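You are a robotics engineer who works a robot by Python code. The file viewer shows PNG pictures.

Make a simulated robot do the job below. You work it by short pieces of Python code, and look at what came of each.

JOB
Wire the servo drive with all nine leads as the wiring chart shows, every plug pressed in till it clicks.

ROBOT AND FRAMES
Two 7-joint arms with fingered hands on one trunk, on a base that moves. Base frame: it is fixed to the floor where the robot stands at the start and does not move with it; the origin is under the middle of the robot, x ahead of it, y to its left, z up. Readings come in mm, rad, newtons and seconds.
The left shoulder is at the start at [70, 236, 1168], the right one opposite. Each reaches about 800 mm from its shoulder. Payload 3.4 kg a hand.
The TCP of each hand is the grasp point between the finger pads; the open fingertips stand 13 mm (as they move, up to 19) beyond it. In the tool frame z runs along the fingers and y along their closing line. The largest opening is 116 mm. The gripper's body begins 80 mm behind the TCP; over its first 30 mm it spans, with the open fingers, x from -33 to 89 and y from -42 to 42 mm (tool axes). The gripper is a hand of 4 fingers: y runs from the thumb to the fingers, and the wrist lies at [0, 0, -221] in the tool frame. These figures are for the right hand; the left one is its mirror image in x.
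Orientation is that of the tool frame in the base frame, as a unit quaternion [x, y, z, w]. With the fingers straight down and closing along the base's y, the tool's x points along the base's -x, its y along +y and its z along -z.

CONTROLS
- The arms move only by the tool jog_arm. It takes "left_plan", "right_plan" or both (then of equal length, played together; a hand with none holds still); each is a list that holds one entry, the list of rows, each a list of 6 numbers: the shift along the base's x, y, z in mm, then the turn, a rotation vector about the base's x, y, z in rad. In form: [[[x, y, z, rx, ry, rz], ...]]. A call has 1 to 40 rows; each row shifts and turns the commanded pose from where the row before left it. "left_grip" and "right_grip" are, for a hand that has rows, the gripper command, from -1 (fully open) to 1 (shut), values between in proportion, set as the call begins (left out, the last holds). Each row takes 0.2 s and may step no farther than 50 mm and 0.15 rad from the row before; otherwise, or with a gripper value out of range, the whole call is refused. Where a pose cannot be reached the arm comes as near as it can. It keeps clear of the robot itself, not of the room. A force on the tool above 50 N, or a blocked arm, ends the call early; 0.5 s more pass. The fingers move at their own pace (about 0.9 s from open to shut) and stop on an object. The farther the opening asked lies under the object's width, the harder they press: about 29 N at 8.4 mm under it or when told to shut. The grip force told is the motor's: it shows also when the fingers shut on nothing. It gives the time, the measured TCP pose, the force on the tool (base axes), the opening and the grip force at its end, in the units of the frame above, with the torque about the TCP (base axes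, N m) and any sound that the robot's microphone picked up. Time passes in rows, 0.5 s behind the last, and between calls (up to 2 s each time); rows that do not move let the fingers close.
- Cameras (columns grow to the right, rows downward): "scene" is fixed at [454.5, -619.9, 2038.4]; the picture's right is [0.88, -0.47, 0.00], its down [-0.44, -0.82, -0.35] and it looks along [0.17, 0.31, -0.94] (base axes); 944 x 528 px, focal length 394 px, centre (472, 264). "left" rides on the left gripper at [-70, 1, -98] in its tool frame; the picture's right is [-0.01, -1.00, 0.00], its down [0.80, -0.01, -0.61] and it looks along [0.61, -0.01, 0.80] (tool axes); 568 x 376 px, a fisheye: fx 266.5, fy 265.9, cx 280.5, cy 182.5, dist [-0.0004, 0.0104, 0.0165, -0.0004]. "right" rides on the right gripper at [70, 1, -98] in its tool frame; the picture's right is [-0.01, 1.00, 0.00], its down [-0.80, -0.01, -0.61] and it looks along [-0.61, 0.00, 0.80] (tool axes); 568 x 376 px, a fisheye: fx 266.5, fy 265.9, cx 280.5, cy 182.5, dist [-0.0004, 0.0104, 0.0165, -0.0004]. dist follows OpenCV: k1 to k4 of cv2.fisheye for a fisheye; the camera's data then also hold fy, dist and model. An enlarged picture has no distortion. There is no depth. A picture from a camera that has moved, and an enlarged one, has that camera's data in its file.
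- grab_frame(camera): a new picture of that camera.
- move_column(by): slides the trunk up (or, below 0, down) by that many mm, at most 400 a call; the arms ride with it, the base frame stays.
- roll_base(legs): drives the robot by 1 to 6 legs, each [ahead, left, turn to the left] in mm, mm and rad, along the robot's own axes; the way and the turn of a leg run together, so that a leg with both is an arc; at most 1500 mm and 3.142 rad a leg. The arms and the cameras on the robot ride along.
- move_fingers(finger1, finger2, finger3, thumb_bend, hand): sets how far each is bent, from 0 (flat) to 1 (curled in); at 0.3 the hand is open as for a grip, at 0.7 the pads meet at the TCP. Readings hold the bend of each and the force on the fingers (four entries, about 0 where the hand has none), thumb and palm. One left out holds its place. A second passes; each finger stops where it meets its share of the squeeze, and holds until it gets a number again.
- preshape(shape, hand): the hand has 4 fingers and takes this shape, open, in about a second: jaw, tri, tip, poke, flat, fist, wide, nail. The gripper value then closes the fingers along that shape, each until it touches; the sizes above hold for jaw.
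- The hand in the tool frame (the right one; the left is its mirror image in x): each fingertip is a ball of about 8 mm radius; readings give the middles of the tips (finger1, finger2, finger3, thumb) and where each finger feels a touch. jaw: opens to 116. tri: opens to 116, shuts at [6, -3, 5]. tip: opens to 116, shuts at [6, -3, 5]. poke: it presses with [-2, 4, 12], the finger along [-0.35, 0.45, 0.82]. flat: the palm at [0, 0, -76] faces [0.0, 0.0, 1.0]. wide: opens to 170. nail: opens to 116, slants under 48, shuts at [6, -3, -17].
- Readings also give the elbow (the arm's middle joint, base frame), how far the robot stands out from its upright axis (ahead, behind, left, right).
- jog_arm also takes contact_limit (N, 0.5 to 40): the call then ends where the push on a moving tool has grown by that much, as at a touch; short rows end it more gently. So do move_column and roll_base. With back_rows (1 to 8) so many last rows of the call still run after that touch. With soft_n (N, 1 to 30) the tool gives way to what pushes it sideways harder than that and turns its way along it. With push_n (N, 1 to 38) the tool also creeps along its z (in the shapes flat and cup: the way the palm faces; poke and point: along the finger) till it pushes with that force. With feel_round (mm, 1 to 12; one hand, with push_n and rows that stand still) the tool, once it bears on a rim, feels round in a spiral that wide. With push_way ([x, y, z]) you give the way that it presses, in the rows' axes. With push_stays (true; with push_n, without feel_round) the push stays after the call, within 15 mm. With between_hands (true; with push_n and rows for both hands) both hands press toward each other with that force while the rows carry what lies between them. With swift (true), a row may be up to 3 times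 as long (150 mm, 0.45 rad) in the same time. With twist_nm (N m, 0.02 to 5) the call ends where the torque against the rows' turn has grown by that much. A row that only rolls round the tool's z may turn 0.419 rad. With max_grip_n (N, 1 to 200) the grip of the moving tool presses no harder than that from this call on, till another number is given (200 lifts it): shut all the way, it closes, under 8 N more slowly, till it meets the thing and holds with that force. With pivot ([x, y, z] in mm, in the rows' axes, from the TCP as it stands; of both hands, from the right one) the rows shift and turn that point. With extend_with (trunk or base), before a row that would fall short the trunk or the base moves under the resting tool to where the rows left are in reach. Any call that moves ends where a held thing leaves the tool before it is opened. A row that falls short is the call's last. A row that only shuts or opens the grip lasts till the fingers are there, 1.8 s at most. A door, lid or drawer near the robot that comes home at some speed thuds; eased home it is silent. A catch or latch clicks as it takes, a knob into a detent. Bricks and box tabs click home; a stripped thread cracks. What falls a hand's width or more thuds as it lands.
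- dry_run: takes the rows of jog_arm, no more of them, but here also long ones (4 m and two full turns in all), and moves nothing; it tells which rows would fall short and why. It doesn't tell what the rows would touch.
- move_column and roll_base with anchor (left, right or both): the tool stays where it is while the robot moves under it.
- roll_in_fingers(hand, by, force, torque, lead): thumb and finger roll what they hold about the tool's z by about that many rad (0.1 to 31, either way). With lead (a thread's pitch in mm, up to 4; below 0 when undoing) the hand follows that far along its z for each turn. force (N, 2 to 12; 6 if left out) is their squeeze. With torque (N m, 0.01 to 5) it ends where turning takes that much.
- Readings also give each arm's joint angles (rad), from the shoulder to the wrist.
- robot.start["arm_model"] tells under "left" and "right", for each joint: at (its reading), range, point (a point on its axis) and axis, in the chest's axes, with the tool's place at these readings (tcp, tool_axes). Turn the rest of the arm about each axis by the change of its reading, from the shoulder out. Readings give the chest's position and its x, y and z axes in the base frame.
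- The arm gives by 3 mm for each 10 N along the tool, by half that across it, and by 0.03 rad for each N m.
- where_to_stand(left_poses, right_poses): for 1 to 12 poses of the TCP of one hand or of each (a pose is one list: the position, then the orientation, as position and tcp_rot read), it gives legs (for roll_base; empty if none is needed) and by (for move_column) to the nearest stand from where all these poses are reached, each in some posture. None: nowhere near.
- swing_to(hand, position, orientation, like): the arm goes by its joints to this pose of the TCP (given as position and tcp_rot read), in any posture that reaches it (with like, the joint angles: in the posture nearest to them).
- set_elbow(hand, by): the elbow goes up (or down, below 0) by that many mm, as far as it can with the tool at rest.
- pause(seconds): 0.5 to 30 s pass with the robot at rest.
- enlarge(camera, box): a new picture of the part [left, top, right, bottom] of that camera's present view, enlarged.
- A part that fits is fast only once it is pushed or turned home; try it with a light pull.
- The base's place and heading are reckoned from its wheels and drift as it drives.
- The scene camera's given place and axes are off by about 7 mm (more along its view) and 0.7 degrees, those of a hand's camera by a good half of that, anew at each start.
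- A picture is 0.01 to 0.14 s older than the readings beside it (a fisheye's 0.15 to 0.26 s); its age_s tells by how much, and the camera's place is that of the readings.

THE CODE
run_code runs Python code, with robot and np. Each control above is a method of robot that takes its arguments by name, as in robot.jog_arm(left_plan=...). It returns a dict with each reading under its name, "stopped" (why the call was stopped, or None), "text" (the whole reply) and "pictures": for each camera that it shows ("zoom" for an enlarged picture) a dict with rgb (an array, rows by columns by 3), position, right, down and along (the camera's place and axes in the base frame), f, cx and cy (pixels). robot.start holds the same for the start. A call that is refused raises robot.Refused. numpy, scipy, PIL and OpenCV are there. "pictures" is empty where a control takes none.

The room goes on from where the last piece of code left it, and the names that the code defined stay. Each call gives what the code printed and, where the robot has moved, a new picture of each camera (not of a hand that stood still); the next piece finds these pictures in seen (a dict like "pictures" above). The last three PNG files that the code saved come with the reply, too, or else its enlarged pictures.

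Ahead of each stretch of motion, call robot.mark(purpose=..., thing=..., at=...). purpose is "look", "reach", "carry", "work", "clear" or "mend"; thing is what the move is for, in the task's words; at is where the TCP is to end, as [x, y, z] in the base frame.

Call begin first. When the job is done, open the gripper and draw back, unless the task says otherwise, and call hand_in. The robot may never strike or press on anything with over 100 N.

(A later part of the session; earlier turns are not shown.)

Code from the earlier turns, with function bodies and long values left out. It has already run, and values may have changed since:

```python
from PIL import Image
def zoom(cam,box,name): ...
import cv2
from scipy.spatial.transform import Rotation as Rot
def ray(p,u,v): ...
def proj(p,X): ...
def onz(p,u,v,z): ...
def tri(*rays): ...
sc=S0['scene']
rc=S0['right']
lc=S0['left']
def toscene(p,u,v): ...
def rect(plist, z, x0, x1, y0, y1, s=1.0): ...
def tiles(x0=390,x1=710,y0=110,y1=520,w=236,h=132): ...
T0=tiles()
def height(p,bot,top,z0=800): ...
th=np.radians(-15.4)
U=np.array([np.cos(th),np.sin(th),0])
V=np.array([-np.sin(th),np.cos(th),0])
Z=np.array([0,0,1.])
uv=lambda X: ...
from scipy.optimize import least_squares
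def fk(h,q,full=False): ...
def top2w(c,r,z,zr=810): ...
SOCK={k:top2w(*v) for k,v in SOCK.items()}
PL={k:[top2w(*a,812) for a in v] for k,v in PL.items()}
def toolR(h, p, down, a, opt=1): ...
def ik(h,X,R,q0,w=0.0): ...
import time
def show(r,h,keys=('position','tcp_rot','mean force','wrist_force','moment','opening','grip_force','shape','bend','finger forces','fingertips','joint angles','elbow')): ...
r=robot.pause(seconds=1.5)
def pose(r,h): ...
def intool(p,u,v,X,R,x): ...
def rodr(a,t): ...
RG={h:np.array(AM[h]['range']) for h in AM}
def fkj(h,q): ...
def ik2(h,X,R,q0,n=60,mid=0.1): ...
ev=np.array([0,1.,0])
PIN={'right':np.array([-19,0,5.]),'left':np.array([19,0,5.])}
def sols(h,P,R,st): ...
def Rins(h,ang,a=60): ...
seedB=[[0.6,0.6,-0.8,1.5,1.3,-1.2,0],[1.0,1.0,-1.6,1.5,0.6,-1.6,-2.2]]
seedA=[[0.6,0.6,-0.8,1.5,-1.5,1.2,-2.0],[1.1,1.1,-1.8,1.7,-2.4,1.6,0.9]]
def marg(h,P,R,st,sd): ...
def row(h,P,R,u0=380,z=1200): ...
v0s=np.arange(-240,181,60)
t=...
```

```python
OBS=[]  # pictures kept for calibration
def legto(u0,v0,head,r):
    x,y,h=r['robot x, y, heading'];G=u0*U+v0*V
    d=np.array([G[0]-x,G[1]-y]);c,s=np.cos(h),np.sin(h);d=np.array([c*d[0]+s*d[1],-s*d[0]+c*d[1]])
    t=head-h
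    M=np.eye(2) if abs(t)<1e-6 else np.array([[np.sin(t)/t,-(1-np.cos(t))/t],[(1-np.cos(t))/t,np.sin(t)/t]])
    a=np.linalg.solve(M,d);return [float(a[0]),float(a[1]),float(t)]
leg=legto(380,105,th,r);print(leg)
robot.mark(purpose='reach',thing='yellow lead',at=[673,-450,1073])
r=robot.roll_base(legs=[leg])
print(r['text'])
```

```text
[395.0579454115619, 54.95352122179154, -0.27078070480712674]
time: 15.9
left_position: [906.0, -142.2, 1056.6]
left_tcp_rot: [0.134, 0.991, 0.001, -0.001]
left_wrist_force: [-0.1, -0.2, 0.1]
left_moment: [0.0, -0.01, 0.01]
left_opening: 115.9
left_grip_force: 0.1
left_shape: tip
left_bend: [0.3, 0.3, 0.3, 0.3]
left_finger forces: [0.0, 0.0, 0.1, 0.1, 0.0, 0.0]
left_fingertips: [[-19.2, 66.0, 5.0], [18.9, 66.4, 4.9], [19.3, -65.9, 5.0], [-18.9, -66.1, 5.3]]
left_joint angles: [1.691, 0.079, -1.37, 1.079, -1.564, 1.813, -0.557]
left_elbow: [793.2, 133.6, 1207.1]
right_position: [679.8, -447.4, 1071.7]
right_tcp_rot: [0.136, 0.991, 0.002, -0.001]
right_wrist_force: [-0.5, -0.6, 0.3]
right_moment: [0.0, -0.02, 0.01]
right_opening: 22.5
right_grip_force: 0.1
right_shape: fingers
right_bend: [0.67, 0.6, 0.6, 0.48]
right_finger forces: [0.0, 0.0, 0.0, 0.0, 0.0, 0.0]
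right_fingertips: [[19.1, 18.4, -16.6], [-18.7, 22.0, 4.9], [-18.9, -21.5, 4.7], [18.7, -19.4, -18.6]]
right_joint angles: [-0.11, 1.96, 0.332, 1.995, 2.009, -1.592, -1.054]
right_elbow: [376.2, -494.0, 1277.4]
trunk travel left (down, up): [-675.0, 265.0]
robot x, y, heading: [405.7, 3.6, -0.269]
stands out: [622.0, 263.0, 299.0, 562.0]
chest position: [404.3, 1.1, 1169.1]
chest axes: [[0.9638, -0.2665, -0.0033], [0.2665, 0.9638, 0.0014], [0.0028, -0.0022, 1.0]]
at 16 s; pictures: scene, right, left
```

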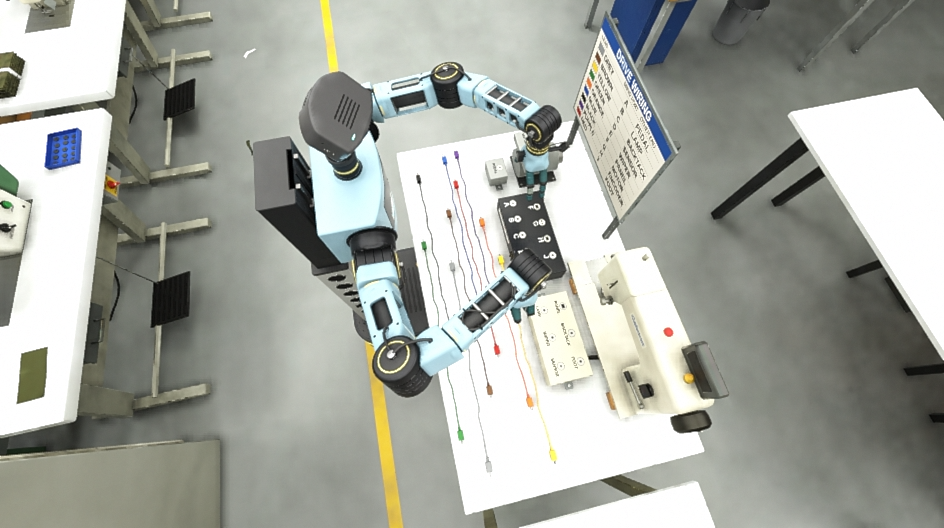

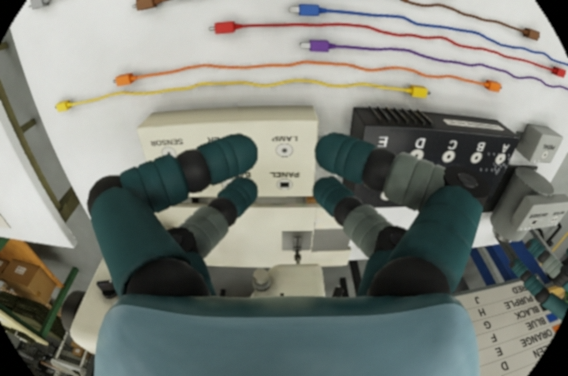

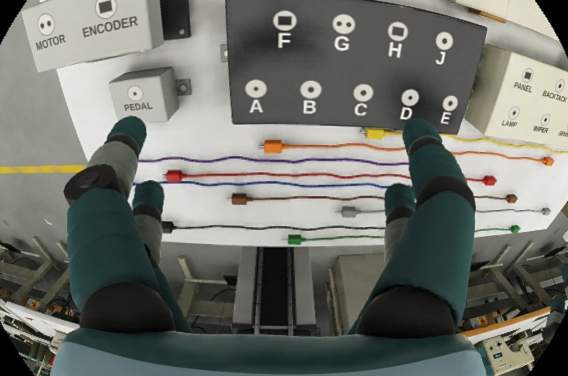

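```python
from scipy.ndimage import map_coordinates,gaussian_filter
CAL={'left':np.zeros(6),'right':np.zeros(6),'scene':np.zeros(6)}
STATE={'r':r}
def projN(p,X):
    D=np.asarray(X,float)-p['position'];w=D@p['along']
    return np.stack([p['cx']+p['f']*(D@p['right'])/w,p['cy']+p['f']*(D@p['down'])/w],-1)
def corr(p,cam,XR=None):
    # picture with calibrated camera pose
    c=CAL[cam];q=dict(p)
    if cam=='scene': Rw=Rot.from_rotvec(c[3:]).as_matrix();dt=c[:3]
    else:
        X,R=XR if XR is not None else pose(STATE['r'],cam)
        Rw=R@Rot.from_rotvec(c[3:]).as_matrix()@R.T;dt=R@c[:3]
    q['position']=np.array(p['position'])+dt
    for k in('right','down','along'):q[k]=Rw@np.array(p[k])
    return q
BASEPIC={}
def snap(cam):
    BASEPIC[cam]=robot.grab_frame(camera=cam)['pictures'][cam];return BASEPIC[cam]
def look(cam,X,half):
    # enlarged picture round world point X, half-size in mm; returns nominal and calibrated pictures
    p=corr(BASEPIC[cam],cam);u,v=proj(p,X);H,W=p['rgb'].shape[:2]
    s=max(half/np.linalg.norm(X-p['position'])*p['f'],22 if cam!='scene' else 20)
    if not(4<u<W-4 and 4<v<H-4):return None,None
    b=[int(max(0,u-s)),int(max(0,v-s)),int(min(W,u+s+1)),int(min(H,v+s+1))]
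    z=robot.enlarge(camera=cam,box=b)['pictures']['zoom']
    return z,corr(z,cam)
def sample(p,P,g=None):
    q=projN(p,P)
    if g is None:g=p['rgb'].astype(float).mean(2)
    return map_coordinates(g,[q[...,1],q[...,0]],order=1,mode='nearest')
def circfit(Q,w=None):
    A=np.c_[2*Q,np.ones(len(Q))];b=(Q**2).sum(1);s=np.linalg.lstsq(A,b,rcond=None)[0]
    return s[:2],np.sqrt(s[2]+s[:2]@s[:2])
def ring(p,X0,search=10,r0=11.3):
    g=gaussian_filter(p['rgb'].astype(float).min(2),0.8)
    an=np.linspace(0,2*np.pi,90,endpoint=False);E=np.stack([np.cos(an),np.sin(an),0*an],1)
    gx=np.arange(-search,search+.01,0.4);C=X0+np.stack(list(np.meshgrid(gx,gx))+[np.zeros((len(gx),)*2)],-1).reshape(-1,3)
    best=(-1,None,None)
    for rr in r0*np.array([.94,.97,1,1.03,1.06]):
        a=sample(p,C[:,None]+E[::2]*(rr-.6),g);b=sample(p,C[:,None]+E[::2]*(rr+.3),g)
        s=(np.clip(a-b,0,35)*(a>130)).mean(1);i=s.argmax()
        if s[i]>best[0]:best=(s[i],C[i].copy(),rr)
    _,c,rr=best
    for it in range(3):
        rs=rr+np.arange(-1.0,1.01,0.05)
        pr=sample(p,c+E[:,None]*rs[None,:,None],g);d=-np.gradient(pr,axis=1);d=gaussian_filter(d,(0,2))
        k=d[:,2:-2].argmax(1)+2;st=d[np.arange(90),k];ok=(st>0.25*np.percentile(st,80))&(pr[:,0]>120)
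        Q=(c+E*rs[k][:,None])[:,:2]
        if ok.sum()<15:return None
        for t in(0.6,0.35,0.2,0.15):
            cc,r2=circfit(Q[ok]);e=np.abs(np.linalg.norm(Q-cc,axis=1)-r2);o2=ok&(e<t)
            if o2.sum()>=15:ok=o2
        cc,rr=circfit(Q[ok]);c=np.r_[cc,c[2]]
    return dict(c=c,r=rr,n=int(ok.sum()),sd=float(e[ok].std()),Q=np.c_[Q[ok],np.full(ok.sum(),c[2])])
def sight(cam,names,search=10,minn=45,save=None,store=True):
    snap(cam);tiles_=[];out={}
    for n in names:
        z,zc=look(cam,SOCK[n],16+search)
        if z is None:continue
        f=ring(zc,SOCK[n],search)
        im=zc['rgb'].copy()
        good=f is not None and f['n']>=minn
        if f is not None:
            for q in projN(zc,f['Q']):cv2.circle(im,(int(round(q[0])),int(round(q[1]))),2,(255,0,0) if good else (0,0,255),-1)
        if good:
            px=projN(zc,f['c']);o,d=ray(z,*px)
            ob=dict(cam=cam,name=n,o=o,d=d,XR=pose(STATE['r'],cam) if cam!='scene' else None,t=STATE['r']['time'],ang=f['r']/np.linalg.norm(f['c']-zc['position']),n=f['n'])
            if store:OBS.append(ob)
            out[n]=ob
            print(cam,n,'d(uv)',uv(f['c']-SOCK[n])[:2],'r %.2f n %d sd %.2f'%(f['r'],f['n'],f['sd']))
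        h,w=im.shape[:2];m=min(h,w);im=cv2.resize(im[(h-m)//2:(h+m)//2,(w-m)//2:(w+m)//2],(200,200),interpolation=cv2.INTER_AREA);cv2.putText(im,n,(2,16),0,.6,(0,160,0),2);tiles_.append(im)
    if save and tiles_:
        while len(tiles_)%6:tiles_.append(np.zeros((200,200,3),np.uint8))
        Image.fromarray(np.vstack([np.hstack(tiles_[i:i+6]) for i in range(0,len(tiles_),6)])).save(save)
    return out
t=time.time()
o=sight('left',list(SOCK),14,save='a.png')
o=sight('right',['LAMP','PANEL','E','D','C','B','A','PEDAL','SENSOR','ENCODER','MOTOR'],14,save='b.png')
o=sight('scene',list(SOCK),4,save='c.png')
print(time.time()-t)
```

```text
86.35547280311584
at 16 s; pictures: a.png, b.png, c.png
```

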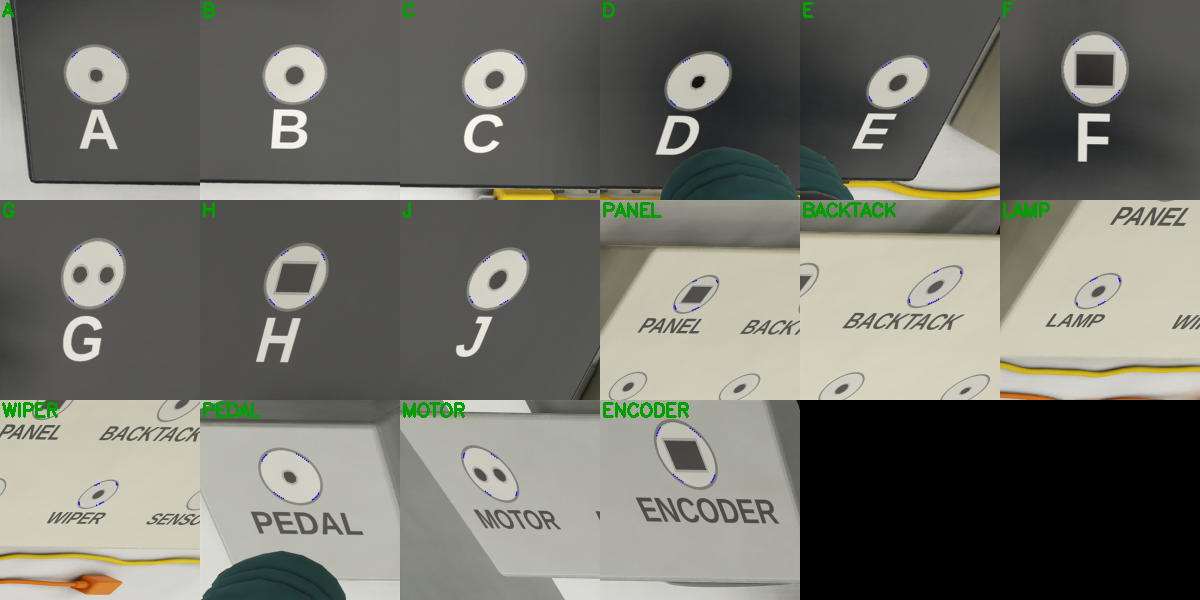

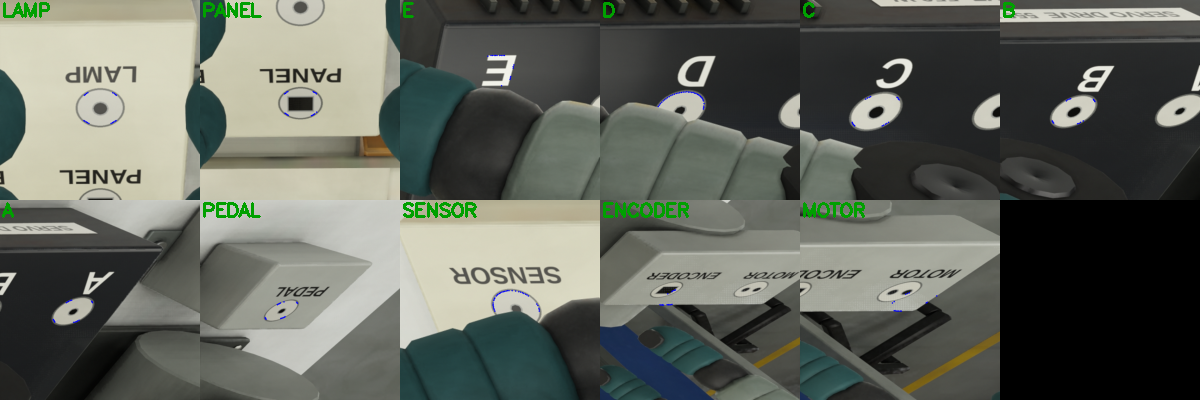

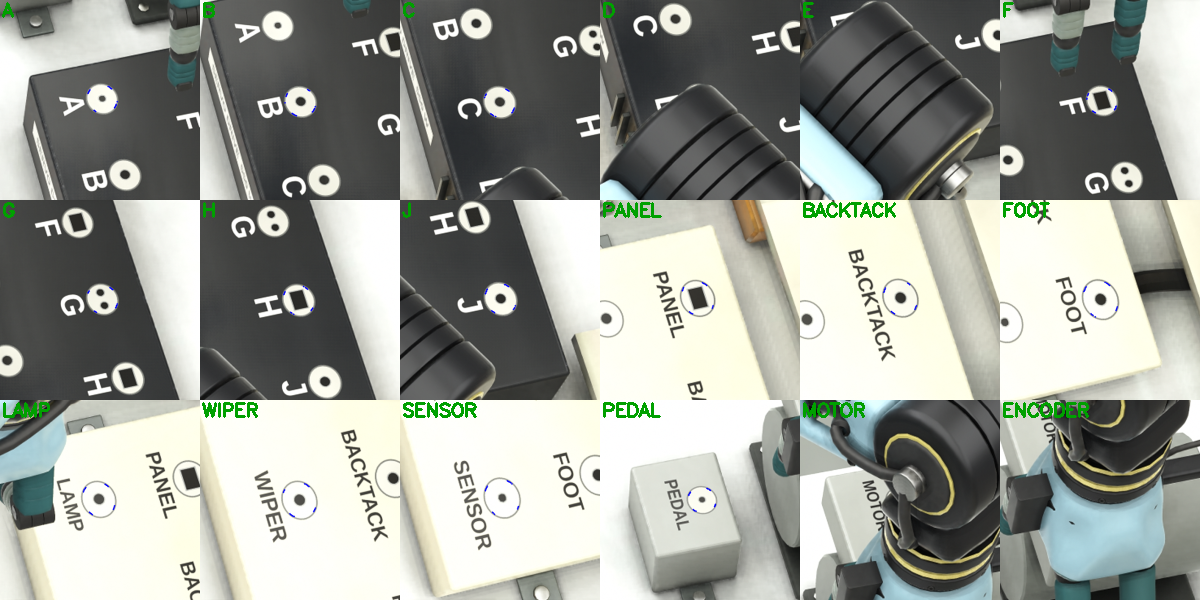

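```python
def ellfit(Q,ab=None):
    m=Q.mean(0);x=(Q-m)@U[:2];y=(Q-m)@V[:2]
    if ab is None:
        s=np.linalg.lstsq(np.c_[x*x,y*y,x,y],np.ones(len(x)),rcond=None)[0]
        cx,cy=-s[2]/2/s[0],-s[3]/2/s[1];k=1+s[0]*cx*cx+s[1]*cy*cy
        a,b=np.sqrt(abs(k/s[0])),np.sqrt(abs(k/s[1]))
    else:
        c,a=circfit(np.c_[x,y*ab]);cx,cy=c[0],c[1]/ab;b=a/ab
    return m+cx*U[:2]+cy*V[:2],a,b
def ring(p,X0,search=10,r0=11.3,ab=None):
    g=gaussian_filter(p['rgb'].astype(float).min(2),0.8)
    an=np.linspace(0,2*np.pi,90,endpoint=False);E=np.cos(an)[:,None]*U+np.sin(an)[:,None]*V
    gx=np.arange(-search,search+.01,0.5);C=X0+np.stack(list(np.meshgrid(gx,gx))+[np.zeros((len(gx),)*2)],-1).reshape(-1,3)
    best=(-1,None,None)
    for ra in r0*np.array([.93,1,1.07]):
      for rb in r0*np.array([.93,1,1.07]):
        EE=(np.cos(an)[:,None]*U*ra+np.sin(an)[:,None]*V*rb)[::3]
        a=sample(p,C[:,None]+EE*.94,g);b=sample(p,C[:,None]+EE*1.03,g)
        s=(np.clip(a-b,0,35)*(a>110)).mean(1);i=s.argmax()
        if s[i]>best[0]:best=(s[i],C[i].copy(),ra,rb)
    _,c,ra,rb=best
    for it in range(3):
        rs=1+np.arange(-.1,.101,0.004);EE=np.cos(an)[:,None]*U*ra+np.sin(an)[:,None]*V*rb
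        pr=sample(p,c+EE[:,None]*rs[None,:,None],g);d=-np.gradient(pr,axis=1);d=gaussian_filter(d,(0,2))
        k=d[:,2:-2].argmax(1)+2;st=d[np.arange(90),k];ok=(st>0.2*np.percentile(st,80))&(pr[:,0]>100)
        Q=(c+EE*rs[k][:,None])[:,:2]
        if ok.sum()<15:return None
        for t in(0.6,0.35,0.25,0.2):
            cc,ra,rb=ellfit(Q[ok],ab);e=np.abs(np.hypot((Q-cc)@U[:2]/ra,(Q-cc)@V[:2]/rb)-1)*r0;o2=ok&(e<t)
            if o2.sum()>=15:ok=o2
        cc,ra,rb=ellfit(Q[ok],ab);c=np.r_[cc,c[2]]
    return dict(c=c,r=np.sqrt(ra*rb),ra=ra,rb=rb,n=int(ok.sum()),sd=float(e[ok].std()),Q=np.c_[Q[ok],np.full(ok.sum(),c[2])])
def sight(cam,names,search=10,minn=70,save=None,store=True,pics=None,fresh=True):
    if pics is None and fresh:snap(cam)
    tiles_=[];out={}
    for n in names:
        if pics is None:z,zc=look(cam,SOCK[n],16+search)
        else:
            z=min(pics,key=lambda p:np.abs((projN(p,SOCK[n])-[472,264])/[472,264]).max());zc=corr(z,cam)
        if z is None:continue
        try:f=ring(zc,SOCK[n],search)
        except Exception as ex:f=None
        im=zc['rgb'].copy()
        good=f is not None and f['n']>=minn
        if f is not None:
            for q in projN(zc,f['Q']):cv2.circle(im,(int(round(q[0])),int(round(q[1]))),2,(255,0,0) if good else (0,0,255),-1)
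        if good:
            px=projN(zc,f['c']);o,d=ray(z,*px)
            ob=dict(cam=cam,name=n,o=o,d=d,XR=pose(STATE['r'],cam) if cam!='scene' else None,t=STATE['r']['time'],ang=f['r']/np.linalg.norm(f['c']-zc['position']),n=f['n'],c=f['c'])
            if store:OBS.append(ob)
            out[n]=ob
            print(cam,n,'d(uv)',uv(f['c']-SOCK[n])[:2],'r %.2f %.2f n %d sd %.2f'%(f['ra'],f['rb'],f['n'],f['sd']))
        h,w=im.shape[:2];m=min(h,w);im=cv2.resize(im[(h-m)//2:(h+m)//2,(w-m)//2:(w+m)//2],(200,200),interpolation=cv2.INTER_AREA);cv2.putText(im,n,(2,16),0,.6,(0,160,0),2);tiles_.append(im)
    if save and tiles_:
        while len(tiles_)%6:tiles_.append(np.zeros((200,200,3),np.uint8))
        Image.fromarray(np.vstack([np.hstack(tiles_[i:i+6]) for i in range(0,len(tiles_),6)])).save(save)
    return out
t=time.time()
o=sight('scene',list(SOCK),4,minn=55,pics=T0)
print(time.time()-t)
o=sight('left',['A','C','E','F','G','J','PANEL','BACKTACK','LAMP','PEDAL','MOTOR','ENCODER'],12,save='a.png')
o=sight('right',['LAMP','PANEL','C','B','A','PEDAL'],12,save='b.png')
print(time.time()-t)
```

```text
scene A d(uv) [0.31 0.24] r 10.70 11.63 n 72 sd 0.05
scene B d(uv) [0.59 0.06] r 10.57 11.64 n 74 sd 0.05
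scene C d(uv) [0.26 0.21] r 10.64 11.68 n 81 sd 0.05
scene D d(uv) [ 0.03 -0.02] r 10.60 11.73 n 77 sd 0.06
scene E d(uv) [0.19 0.25] r 10.65 11.69 n 82 sd 0.05
scene F d(uv) [ 0.27 -0.03] r 10.51 11.59 n 71 sd 0.05
scene G d(uv) [0.43 0.36] r 10.60 11.55 n 84 sd 0.05
scene H d(uv) [0.26 0.16] r 10.60 11.65 n 76 sd 0.06
scene J d(uv) [0.39 0.49] r 10.61 11.63 n 78 sd 0.06
scene PANEL d(uv) [-0.43  0.22] r 9.85 10.79 n 80 sd 0.05
scene BACKTACK d(uv) [-0.06  0.28] r 9.87 10.84 n 82 sd 0.05
scene FOOT d(uv) [0.31 0.4 ] r 9.84 10.87 n 85 sd 0.05
scene LAMP d(uv) [0.34 0.21] r 9.85 10.78 n 89 sd 0.05
scene WIPER d(uv) [0.22 0.13] r 9.88 10.85 n 80 sd 0.05
scene SENSOR d(uv) [0.11 0.11] r 9.83 10.93 n 78 sd 0.06
scene PEDAL d(uv) [-0.1   0.26] r 9.89 10.80 n 70 sd 0.06
scene MOTOR d(uv) [-0.01  0.16] r 9.76 10.83 n 65 sd 0.06
scene ENCODER d(uv) [0.11 0.3 ] r 9.81 10.73 n 66 sd 0.05
1.0316720008850098
left A d(uv) [10.94  2.3 ] r 10.14 11.24 n 90 sd 0.02
left C d(uv) [10.14  1.68] r 10.13 11.15 n 90 sd 0.03
left E d(uv) [9.37 1.24] r 10.13 11.14 n 90 sd 0.03
left F d(uv) [11.19  1.78] r 10.04 11.15 n 90 sd 0.03
left G d(uv) [10.92  1.8 ] r 10.05 11.15 n 90 sd 0.03
left J d(uv) [10.13  1.33] r 10.05 11.13 n 90 sd 0.03
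left PANEL d(uv) [8.23 0.65] r 10.13 11.14 n 90 sd 0.02
left BACKTACK d(uv) [8.04 0.62] r 10.12 11.15 n 90 sd 0.03
left LAMP d(uv) [8.79 0.82] r 10.14 11.14 n 90 sd 0.03
left PEDAL d(uv) [11.14  3.43] r 10.17 11.19 n 90 sd 0.02
right LAMP d(uv) [4.13 0.12] r 9.85 10.82 n 90 sd 0.02
right PANEL d(uv) [1.77 0.31] r 9.85 10.83 n 90 sd 0.03
right C d(uv) [ 4.1  -5.75] r 9.89 10.91 n 90 sd 0.03
right B d(uv) [ 4.46 -7.1 ] r 9.90 10.93 n 90 sd 0.03
right A d(uv) [ 4.22 -7.99] r 9.91 11.07 n 89 sd 0.04
right PEDAL d(uv) [ 4.76 -8.16] r 9.95 10.93 n 88 sd 0.04
39.252145528793335
at 16 s; pictures: a.png, b.png
```

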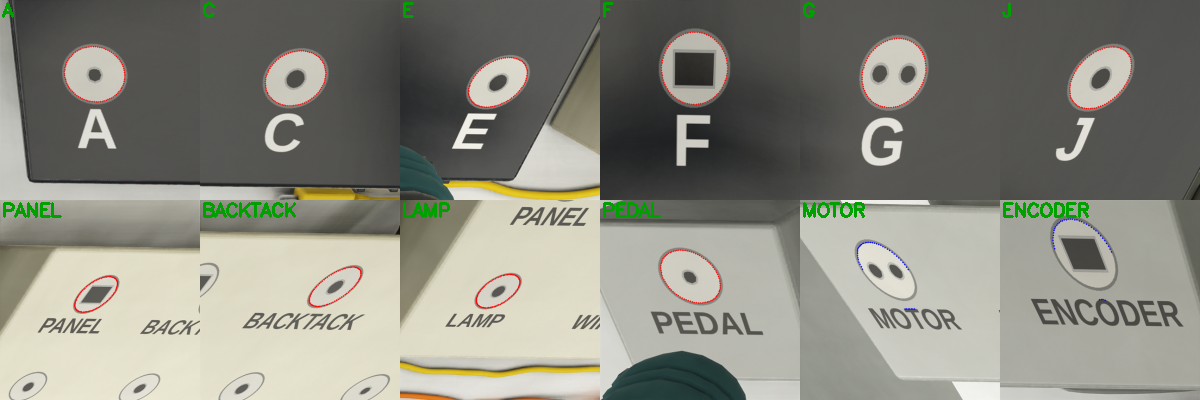

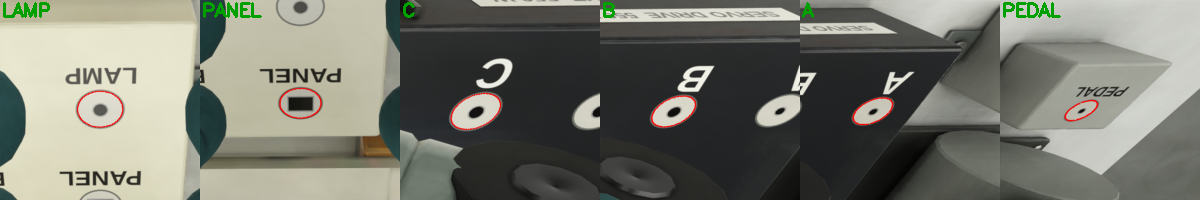

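```python
from scipy.spatial.transform import Slerp
from scipy.interpolate import PchipInterpolator
TW=np.stack([U,V,Z],1)
W=lambda u,v,z:TW@np.array([u,v,z],float)
def cur(h,pt=None):
    X,R=pose(STATE['r'],h);pt=PIN[h] if pt is None else pt
    return X+R@pt,R
def plan(h,wps,pt=None,step=40,rstep=0.12,n=None,start=None):
    # wps: list of (point in base frame, R in base frame); smooth path of tool point pt
    pt=PIN[h] if pt is None else pt
    P0,R0=cur(h,pt) if start is None else start
    Ps=[P0]+[np.array(w[0],float) for w in wps];Rs=[R0]
    for w in wps:Rs.append(Rs[-1] if w[1] is None else w[1])
    d=[max(np.linalg.norm(Ps[i+1]-Ps[i])/step,np.linalg.norm(Rot.from_matrix(Rs[i+1]@Rs[i].T).as_rotvec())/rstep,1e-3) for i in range(len(wps))]
    s=np.r_[0,np.cumsum(d)]
    f=PchipInterpolator(s,np.array(Ps)@TW) if len(Ps)>2 else (lambda t:(Ps[0]+np.outer(t/s[-1],Ps[1]-Ps[0]))@TW)
    sl=Slerp(s,Rot.from_matrix(Rs))
    N=n or max(1,int(np.ceil(s[-1]+ (1.5 if s[-1]>2 else 0))))
    while True:
        w=np.ones(N)
        if N>=5:w[0]=w[-1]=0.4;w[1]=w[-2]=0.8
        t=np.clip(np.r_[0,np.cumsum(w)]/w.sum()*s[-1],0,s[-1])
        RR=sl(t);XX=f(t)@TW.T-RR.apply(pt)
        rows=np.c_[np.diff(XX,axis=0),(RR[1:]*RR[:-1].inv()).as_rotvec()]
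        if np.linalg.norm(rows[:,:3],axis=1).max()<49 and np.linalg.norm(rows[:,3:],axis=1).max()<0.147:break
        N+=1
    return rows.tolist()
def jog(**kw):
    for k in('left_plan','right_plan'):
        if k in kw:kw[k]=[kw[k]]
    r=robot.jog_arm(**kw);STATE['r']=r
    extra=[l for l in r['text'].split('\n') if not l.startswith(('left_','right_','time','trunk','robot x','stands','chest','left joints','right joints'))]
    if extra or r['stopped']:print('!!',r['stopped'],extra)
    return r
def go(h,wps,pt=None,step=40,rstep=0.12,**kw):
    rows=plan(h,wps,pt,step,rstep)
    assert len(rows)<=40,len(rows)
    return jog(**{h+'_plan':rows},**kw)
def dry(h,wps,pt=None,**k):
    rows=plan(h,wps,pt,**k);print(len(rows),'rows:',robot.dry_run(**{h+'_plan':[rows]})['text'])
def st(h):
    r=STATE['r'];P,R=cur(h)
    print('t %.1f'%r['time'],h,'pinch uv',uv(P),'z',TW.T@R[:,2],'y',TW.T@R[:,1],'F',TW.T@np.array(r.get(h+'_mean force',r[h+'_wrist_force'])),'q',np.array(r[h+'_joint angles']),'elbow',uv(np.array(r[h+'_elbow'])),'chest',r['chest position'][2])
def RI(h,ang,a=60):return TW@Rins(h,ang,a)
wl=[(W(760,400,1070),RI('left',90,90))]
wr=[(W(816,-60,930),RI('right',180,90))]
dry('left',wl);dry('right',wr);dry('right',wr+[(W(816,-39,810),None),(W(770,-39,810),None)])
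```

```text
15 rows: every row is in reach
left fingertips at the last pose, as now bent (base frame): [[784.0, 239.0, 1071.0], [773.0, 203.0, 1071.0], [901.0, 168.0, 1071.0], [911.0, 204.0, 1071.0]]
8 rows: every row is in reach
right fingertips at the last pose, as now bent (base frame): [[739.0, -245.0, 953.0], [777.0, -253.0, 931.0], [765.0, -295.0, 931.0], [729.0, -282.0, 954.0]]
12 rows: right hand would fall short: row 10 (row 10: joint 1, 2 at its end (1 is at the shoulder); short by 24.0 mm and 0.0 rad; another posture of the arm reaches the last pose; with extend_with the robot looks for a place from which the rows are in reach)
right fingertips at the last pose, as now bent (base frame): [[700.0, -213.0, 833.0], [738.0, -220.0, 811.0], [726.0, -262.0, 812.0], [690.0, -250.0, 834.0]]
at 16 s; pictures: scene
```

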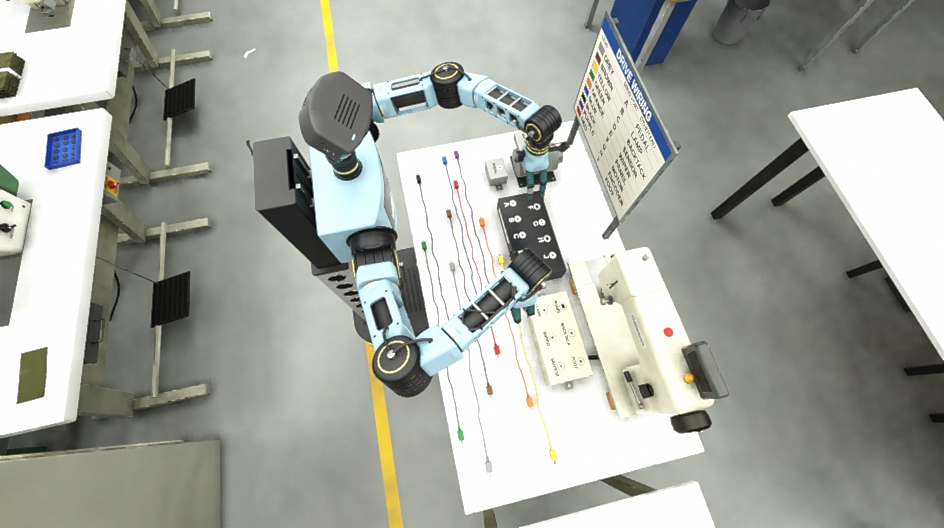

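```python
def chest():
    r=STATE['r'];return np.array(r['chest position']),np.array(r['chest axes']).T
def ikw(h,P,R,q0,pt=None,dz=0):
    pt=PIN[h] if pt is None else pt
    c,A=chest();c=c+[0,0,dz];q,ok,Pj=ik2(h,A.T@(P-R@pt-c),A.T@R,q0)
    return q,ok,uv(A@Pj[3]+c)
print(np.array(STATE['r']['chest axes']), TW.T)
def chest():
    r=STATE['r'];A=np.array(r['chest axes']);return np.array(r['chest position']),A.T
q,ok,el=ikw('right',W(816,-70,965),RI('right',180,90),[0.6,0.7,-0.8,1.5,1.3,-1.2,-1.3]);print(q,ok,el)
robot.mark(purpose='reach',thing='purple lead',at=list(W(760,400,1070)))
r=go('left',wl)
st('left')
R_=RI('right',180,90);X_=W(816,-70,965)-R_@PIN['right']
robot.mark(purpose='reach',thing='yellow lead',at=list(X_))
r=robot.swing_to(hand='right',position=list(X_),orientation=list(Rot.from_matrix(R_).as_quat()),like=list(q));STATE['r']=r
st('right');print(r['stopped'])
```

```text
[[ 0.96 -0.27 -0.  ]
 [ 0.27  0.96  0.  ]
 [ 0.   -0.    1.  ]] [[ 0.96 -0.27  0.  ]
 [ 0.27  0.96  0.  ]
 [ 0.    0.    1.  ]]
[ 1.7   0.94 -1.64  2.06  1.65 -1.57 -0.45] True [ 638.78 -330.56 1190.07]
t 20.1 left pinch uv [ 758.54  398.84 1070.24] z [-0. -0. -1.] y [-1.  0.  0.] F [-0.58 -0.16  0.6 ] q [ 1.81  1.35 -1.4   2.11 -1.3   1.89  0.81] elbow [ 537.64  607.28 1198.2 ] chest 1170.0
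t 23.7 right pinch uv [815.97 -69.92 964.81] z [ 0. -0. -1.] y [ 0.  1. -0.] F [ 0.85 -0.08  0.  ] q [ 1.65  0.95 -1.57  2.07  1.64 -1.6  -0.45] elbow [ 638.11 -328.75 1182.7 ] chest 1166.4
None
at 24 s; pictures: scene, right, left
```

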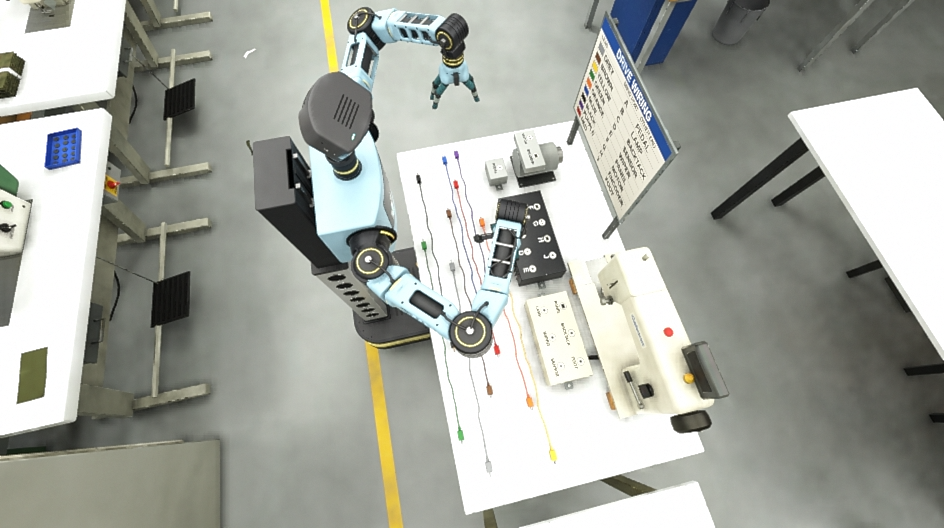

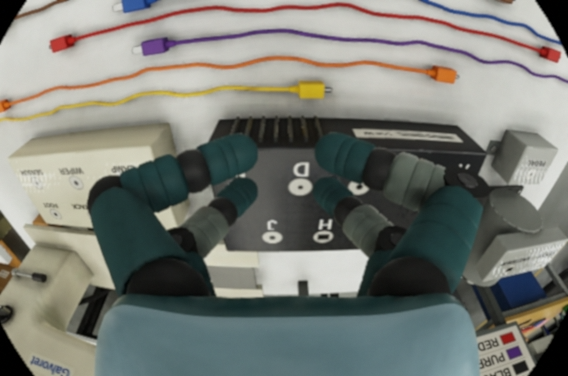

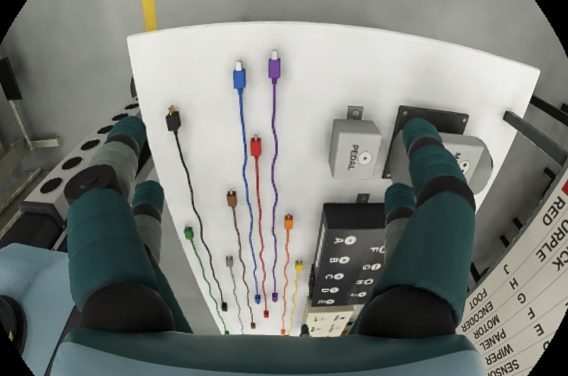

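```python
o=sight('right',['D','J','H','WIPER','SENSOR','MOTOR'],12,save='a.png')
o=sight('left',['PEDAL','A','B','C','E','F','MOTOR'],16,save='b.png')
GROUP={'drive':list('ABCDEFGHJ'),'box':['PANEL','BACKTACK','FOOT','LAMP','WIPER','SENSOR'],'pedal':['PEDAL'],'motor':['MOTOR','ENCODER']}
GOF={n:g for g in GROUP for n in GROUP[g]}
SOCK0={k:v.copy() for k,v in SOCK.items()}
def bundle(verbose=True,spos=0.4,srot=0.0015):
    names=list(SOCK0);gs=list(GROUP);views=sorted({(o['cam'],o['t']) for o in OBS if o['cam']!='scene'})
    vi={v:i for i,v in enumerate(views)};ci={'left':0,'right':1,'scene':2}
    n0=18;n1=n0+2*len(names);n2=n1+4;n3=n2+6*len(views)
    x0=np.zeros(n3)
    for c,i in ci.items():x0[6*i:6*i+6]=CAL[c]
    x0[n0:n1]=np.array([SOCK[n][:2] for n in names]).ravel();x0[n1:n2]=[SOCK[GROUP[g][0]][2] for g in gs]
    I=np.array([ci[o['cam']] for o in OBS]);Vv=np.array([vi.get((o['cam'],o['t']),-1) for o in OBS]);Ni=np.array([names.index(o['name']) for o in OBS]);Gi=np.array([gs.index(GOF[o['name']]) for o in OBS])
    Rs=np.array([o['XR'][1] if o['XR'] else np.eye(3) for o in OBS]);Xs=np.array([o['XR'][0] if o['XR'] else o['o'] for o in OBS]);Os=np.array([o['o'] for o in OBS]);Ds=np.array([o['d'] for o in OBS])
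    sig=np.where(I==2,0.15,0.08)
    def res(x):
        C=x[:18].reshape(3,6)[I];E=np.vstack([x[n2:].reshape(-1,6),np.zeros(6)])[Vv]
        S=np.c_[x[n0:n1].reshape(-1,2)[Ni],x[n1:n2][Gi]]
        o=Os+np.einsum('nij,nj->ni',Rs,C[:,:3]);d=Rot.from_rotvec(np.einsum('nij,nj->ni',Rs,C[:,3:])).apply(Ds)
        Re=Rot.from_rotvec(E[:,3:]);o=Xs+E[:,:3]+Re.apply(o-Xs);d=Re.apply(d)
        return np.cross(S-o,d)
    def f(x):
        C=x[:18].reshape(3,6);E=x[n2:].reshape(-1,6)
        return np.r_[(res(x)/sig[:,None]).ravel(),(C[:2,:3]/3).ravel(),(C[:2,3:]/.006).ravel(),C[2,:3]/12,C[2,3:]/.015,(E[:,:3]/spos).ravel(),(E[:,3:]/srot).ravel()]
    s=least_squares(f,x0,loss='soft_l1',f_scale=2.5,x_scale='jac');x=s.x
    for c,i in ci.items():CAL[c]=x[6*i:6*i+6].copy()
    for i,n in enumerate(names):SOCK[n]=np.r_[x[n0+2*i:n0+2*i+2],x[n1+gs.index(GOF[n])]]
    sd=np.sqrt(np.diag(np.linalg.pinv(s.jac.T@s.jac)))
    e=np.linalg.norm(res(x),axis=1)
    if verbose:
        for c,i in ci.items():print(c,CAL[c][:3],CAL[c][3:]*1000,'sd',sd[6*i:6*i+3],sd[6*i+3:6*i+6]*1000)
        print('rms',np.sqrt((e**2).mean()),'max',e.max(),OBS[e.argmax()]['name'],OBS[e.argmax()]['cam'],'z',x[n1:n2],sd[n1:n2])
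        for v in views[-(8 if verbose is True else 99):]:E=x[n2+6*vi[v]:n2+6*vi[v]+6];print('  ',v,TW.T@E[:3],TW.T@E[3:]*1000)
    return x
x=bundle()
for n in SOCK:print(n,uv(SOCK[n]))
```

```text
right D d(uv) [ 2.54 -1.48] r 9.78 10.75 n 90 sd 0.03
right J d(uv) [0.48 0.25] r 9.72 10.73 n 90 sd 0.03
right H d(uv) [ 0.67 -1.98] r 9.74 10.76 n 90 sd 0.03
right WIPER d(uv) [2.23 9.51] r 9.76 10.64 n 90 sd 0.02
right SENSOR d(uv) [ 1.73 13.45] r 9.73 10.56 n 76 sd 0.05
left PEDAL d(uv) [ 1.97 -0.25] r 10.17 11.18 n 90 sd 0.02
left A d(uv) [1.2  0.16] r 10.12 11.23 n 87 sd 0.04
left B d(uv) [ 1.13 -0.07] r 10.10 11.24 n 86 sd 0.05
left C d(uv) [0.46 0.17] r 10.10 11.31 n 89 sd 0.05
left E d(uv) [-0.25  0.41] r 10.10 11.38 n 86 sd 0.05
left [ 4.24 -3.76  3.85] [ 0.32  0.88 -6.43] sd [1.06 1.07 2.61] [1.56 1.42 2.93]
right [ 0.93 -0.65 -4.81] [ 3.6   0.32 -0.67] sd [1.16 1.26 2.61] [1.29 2.27 2.82]
scene [ -1.68  -6.65 -10.5 ] [ 2.73 -8.26  2.02] sd [4.15 3.22 4.06] [2.19 3.13 2.83]
rms 0.02934642985225188 max 0.061381443468857357 D scene z [867.91 857.88 847.92 944.53] [2.75 2.76 2.78 1.57]
   ('left', 15.9) [-0.06  0.02 -0.08] [ 0.32 -0.56  0.67]
   ('left', 23.7) [ 0.08 -0.    0.02] [-0.59 -0.26 -0.35]
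   ('right', 15.9) [-0.02 -0.01  0.2 ] [ 0.38 -0.64 -0.49]
   ('right', 23.7) [ 0.   -0.01 -0.12] [-0.59  0.72  0.54]
A [889.23 126.53 867.91]
B [889.25  66.63 867.91]
C [889.27   6.8  867.91]
D [889.19 -52.98 867.91]
E [ 889.31 -112.79  867.91]
F [964.14  96.58 867.91]
G [964.12  36.75 867.91]
H [964.15 -23.02 867.91]
J [964.14 -82.86 867.91]
PANEL [ 949.09 -247.33  857.88]
BACKTACK [ 949.1  -332.08  857.88]
FOOT [ 949.13 -416.86  857.88]
LAMP [ 889.29 -247.37  857.88]
WIPER [ 889.31 -332.15  857.88]
SENSOR [ 889.25 -416.86  857.88]
PEDAL [886.19 286.13 847.92]
MOTOR [989.92 315.59 944.53]
ENCODER [989.9  240.9  944.53]
at 24 s; pictures: a.png, b.png
```

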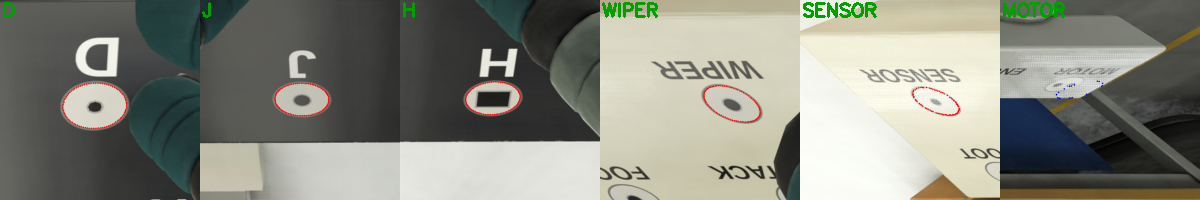

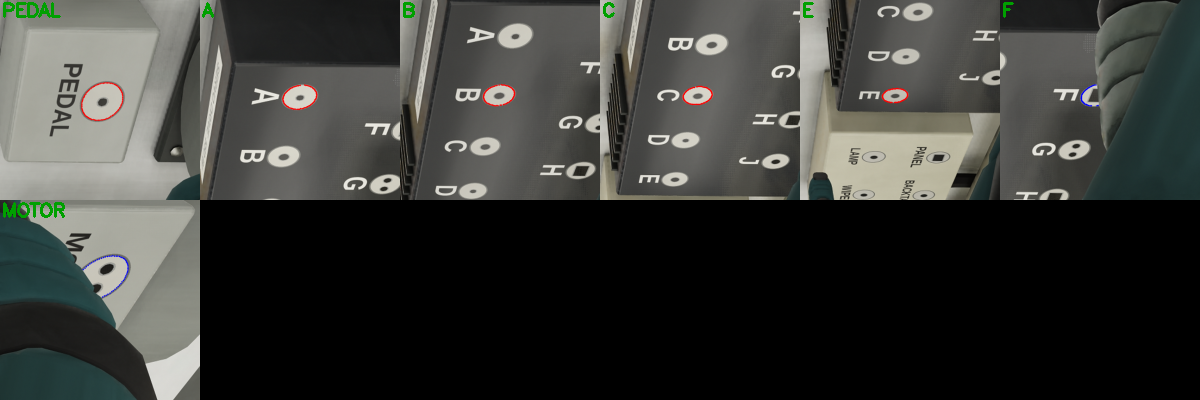

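```python
def reprojPL():
    for c,v in {'yellow':((550,536),(1131,700)),'orange':((398,524),(980,685)),'purple':((108,472),(689,633)),'red':((220,534),(802,695)),'blue':((108,523),(690,685)),'brown':((313,610),(894,772)),'grey':((493,690),(1073,874)),'black':((137,643),(720,805)),'green':((381,740),(963,906))}.items():
        PL[c]=[onz(corr(sc,'scene'),*proj(sc,np.array([1300.-a[1],300.-a[0],810])),807) for a in v]
reprojPL()
print(uv(PL['yellow'][0]),uv(PL['yellow'][1]))
snap('right');snap('left');snap('scene')
z,zy=look('right',PL['yellow'][0]+10*U,40);Image.fromarray(zy['rgb']).resize((1136,1136),Image.BICUBIC).save('a.png')
z,zo=look('right',PL['orange'][0],28);Image.fromarray(zo['rgb']).save('b.png')
z,zp=look('right',PL['purple'][1],28);Image.fromarray(zp['rgb']).save('c.png')
```

```text
[810.48 -40.04 807.  ] [ 807.42 -641.44  807.  ]
at 24 s; pictures: a.png, b.png, c.png
```

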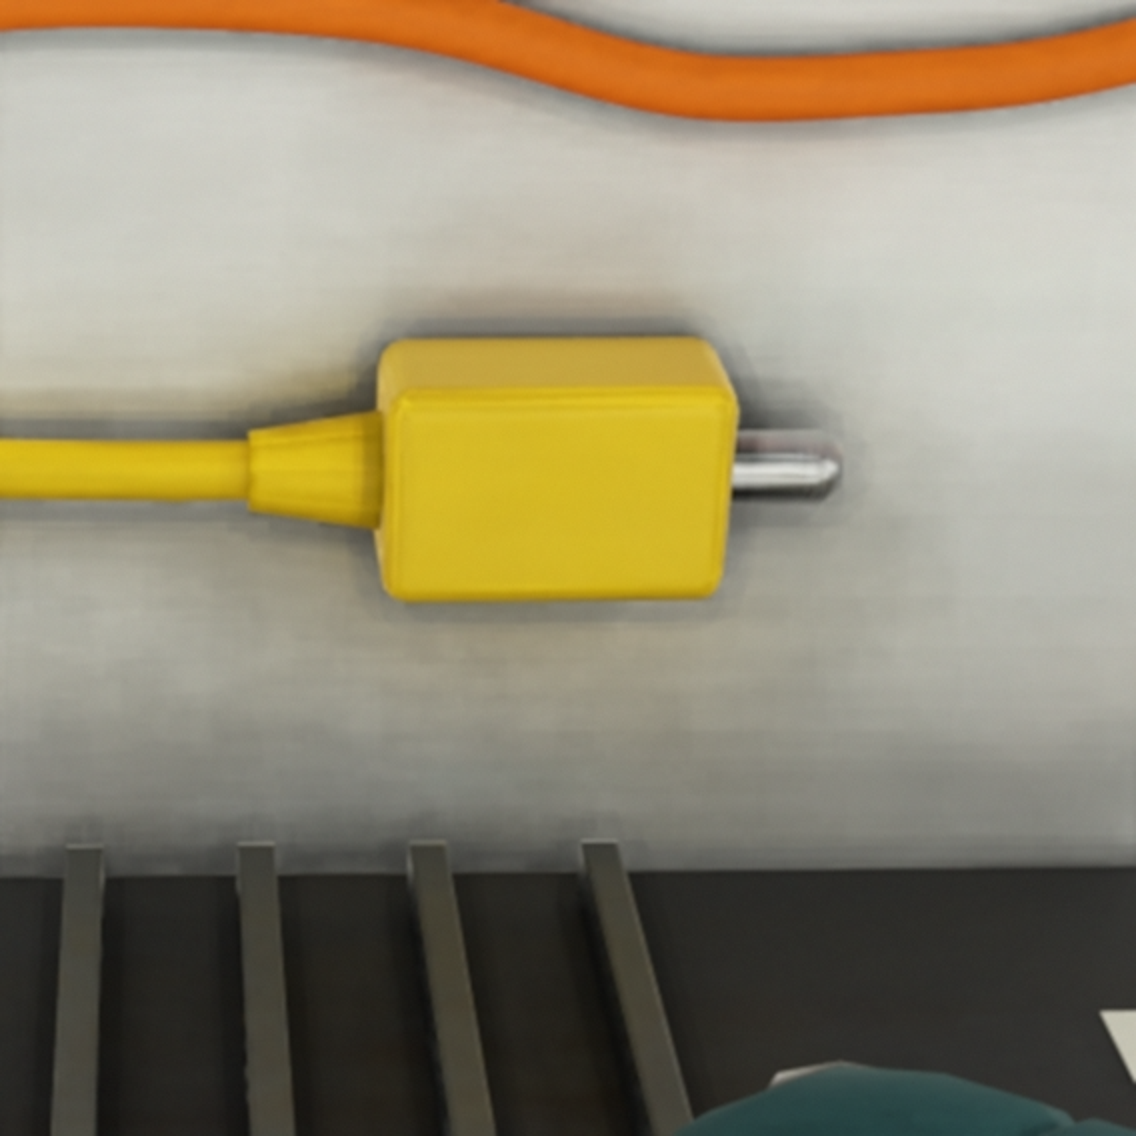

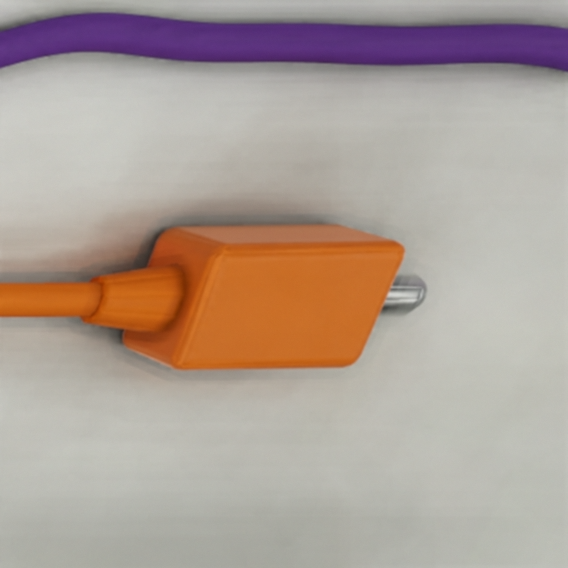

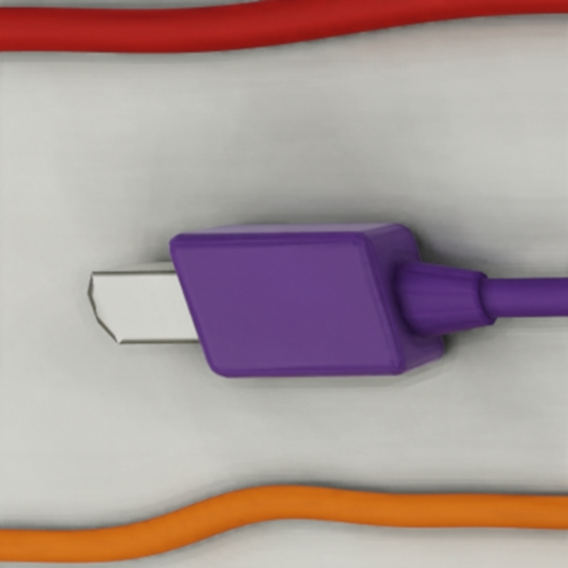

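```python
import itertools
REF={'yellow':(215,190,35),'orange':(210,100,25),'purple':(100,55,125),'red':(175,35,30),'blue':(50,100,190),'brown':(125,80,50),'green':(45,125,55),'grey':(160,160,160),'black':(45,45,45)}
DIM={c:np.array([28.,16,20]) for c in REF};RHO=1.6
PINL={c:9.5 for c in REF}
def plugness(rgb,col):
    a=gaussian_filter(rgb.astype(float),(0.7,0.7,0));s=a.sum(2,keepdims=True)+12
    c=(a+4)/s-1/3
    if col=='grey':
        g=a.mean(2);return np.clip(1-np.linalg.norm(c,axis=2)/0.08,0,1)*np.clip((g-60)/30,0,1)*np.clip((GREYMAX-g)/30,0,1)
    if col=='black':
        g=a.mean(2);return np.clip(1.4-np.linalg.norm(c,axis=2)/0.06,0,1)*np.clip((BLACKMAX-g)/40,0,1)
    rf=np.array(REF[col],float);rf=rf/rf.sum()-1/3;n=np.linalg.norm(rf);e=rf/n
    al=c@e;pe=np.linalg.norm(c-al[...,None]*e,axis=2)
    return np.clip((al-1.6*np.clip(pe-0.12*n,0,9))/(0.7*n),0,1)
GREYMAX=200;BLACKMAX=110
def sil_edges(o,C,R,dim):
    hb=dim/2-RHO;ol=R.T@(o-C);out=[]
    for ax in range(3):
        i,j=[k for k in range(3) if k!=ax]
        for si in(-1,1):
            for sj in(-1,1):
                if (si*ol[i]>hb[i])!=(sj*ol[j]>hb[j]):out.append((ax,i,j,si,sj))
    return out
def edge3d(e,o,C,R,dim):
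    ax,i,j,si,sj=e;hb=dim/2-RHO;m=np.zeros(3);m[i]=si*hb[i];m[j]=sj*hb[j]
    M=C+R@m;t=R[:,ax];n=np.cross(t,M-o);n/=np.linalg.norm(n)
    if n@(M-C)<0:n=-n
    return M,t,n,hb[ax]
def measure(p,col,C,R,dim,rng,pl=None):
    if pl is None:pl=plugness(p['rgb'],col)
    o=p['position'];out=[];H,Wd=pl.shape
    for e in sil_edges(o,C,R,dim):
        M,t,n,h=edge3d(e,o,C,R,dim)
        for s in np.linspace(-h+.6,h-.6,int(h*1.2)+3):
            P=M+t*s+n*RHO;ds=np.arange(-rng-.5,rng+.51,0.04);q=projN(p,P+ds[:,None]*n)
            if q.min()<1 or q[:,0].max()>Wd-2 or q[:,1].max()>H-2:continue
            v=map_coordinates(pl,[q[:,1],q[:,0]],order=1);d=-gaussian_filter(np.gradient(v),2.5)
            k=(d*(1-0.3*(ds/(rng+.5))**2))[10:-10].argmax()+10
            if v[k-10]-v[k+10]<0.4:continue
            out.append((e,ray(p,*q[k])[1],q[k]))
    return out
def edge_res(o,ms,C,R,dim):
    out=[];cache={}
    for e,d,q in ms:
        if e not in cache:cache[e]=edge3d(e,o,C,R,dim)
        M,t,n,h=cache[e];m=np.cross(t,d);m/=np.linalg.norm(m);m*=np.sign(m@n)
        out.append((o-M)@m-RHO)
    return np.array(out)
def drawplug(p,C,R,dim,ms=(),pin=9.5,sc_=1):
    im=cv2.resize(p['rgb'],None,fx=sc_,fy=sc_,interpolation=cv2.INTER_CUBIC);o=p['position']
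    I=lambda X:tuple(int(round(v)) for v in (projN(p,X)+.5)*sc_-.5)
    for e in sil_edges(o,C,R,dim):
        M,t,n,h=edge3d(e,o,C,R,dim);cv2.line(im,I(M-t*h+n*RHO),I(M+t*h+n*RHO),(0,255,255),1)
    for e,d,q in ms:cv2.circle(im,tuple(int(round(v)) for v in (q+.5)*sc_-.5),2,(255,0,255),-1)
    hb=dim/2-RHO
    for sx in(-1,1):
        for sy in(-1,1):cv2.drawMarker(im,I(C+R@np.array([sx*hb[0],sy*hb[1],dim[2]/2])),(255,255,255),cv2.MARKER_CROSS,6,1)
    cv2.drawMarker(im,I(C+R[:,0]*(dim[0]/2+pin)),(0,255,0),cv2.MARKER_CROSS,14,1)
    cv2.drawMarker(im,I(C-R[:,0]*(dim[0]/2+10)),(0,255,0),cv2.MARKER_TILTED_CROSS,8,1)
    return im
def Rlie(yaw):return TW@Rot.from_euler('z',yaw).as_matrix()
def fitmulti(pics,col,C,yaw,dim,fitdim=False):
    x=np.r_[C,yaw,dim];pls=[plugness(p['rgb'],col) for p in pics]
    for rng in(3,2,1,.6):
        MS=[measure(p,col,x[:3],Rlie(x[3]),x[4:],rng,pl) for p,pl in zip(pics,pls)]
        f=lambda y:np.r_[np.concatenate([edge_res(p['position'],ms,y[:3],Rlie(y[3]),y[4:]) for p,ms in zip(pics,MS)]),(y[4:]-dim)*(0.01 if fitdim and rng<2.5 else 10)]
        s=least_squares(f,x,loss='soft_l1',f_scale=0.12);x=s.x
    return x,MS,np.median(np.abs(s.fun))
ims=[]
for col,e,pr in(('yellow',0,zy),('orange',0,zo),('purple',1,zp)):
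    pics=[pr,look('left',PL[col][e],28)[1],corr(min(T0,key=lambda p:np.abs((projN(p,PL[col][e])-[472,264])/[472,264]).max()),'scene')]
    x,MS,m=fitmulti(pics,col,PL[col][e],np.pi/2*(1-2*e),DIM[col],True)
    print(col,uv(x[:3]),np.degrees(x[3]),x[4:],'table',x[2]-x[6]/2,m,[len(k) for k in MS])
    ims.append(np.hstack([drawplug(p,x[:3],Rlie(x[3]),x[4:],ms) for p,ms in zip(pics[:2],MS)]))
Image.fromarray(np.vstack(ims)).save('a.png')
for px in((600,842),(430,842)):print('fin foot',uv(onz(zy,px[0]/2,px[1]/2,798)),uv(onz(zy,px[0]/2,px[1]/2,808)))
print('drive foot',uv(onz(zy,400,870/2,798)))
```

```text
yellow [809.96 -40.18 805.66] 90.32566827947701 [25.86 15.6  15.83] table 797.7430403364305 0.10173713157750575 [65, 54, 0]
orange [780.61 109.59 805.84] 90.36708287290837 [25.26 15.49 16.34] table 797.6724633946558 0.06667164664514691 [67, 64, 0]
purple [ 753.27 -200.11  805.29] -89.99571130841451 [25.53 15.09 15.48] table 797.5526643888104 0.12390059629819827 [65, 68, 41]
fin foot [843.34 -33.08 798.  ] [839.1  -34.42 808.  ]
fin foot [843.19 -47.36 798.  ] [838.96 -48.18 808.  ]
drive foot [846.   -16.03 798.  ]
at 24 s; pictures: a.png
```

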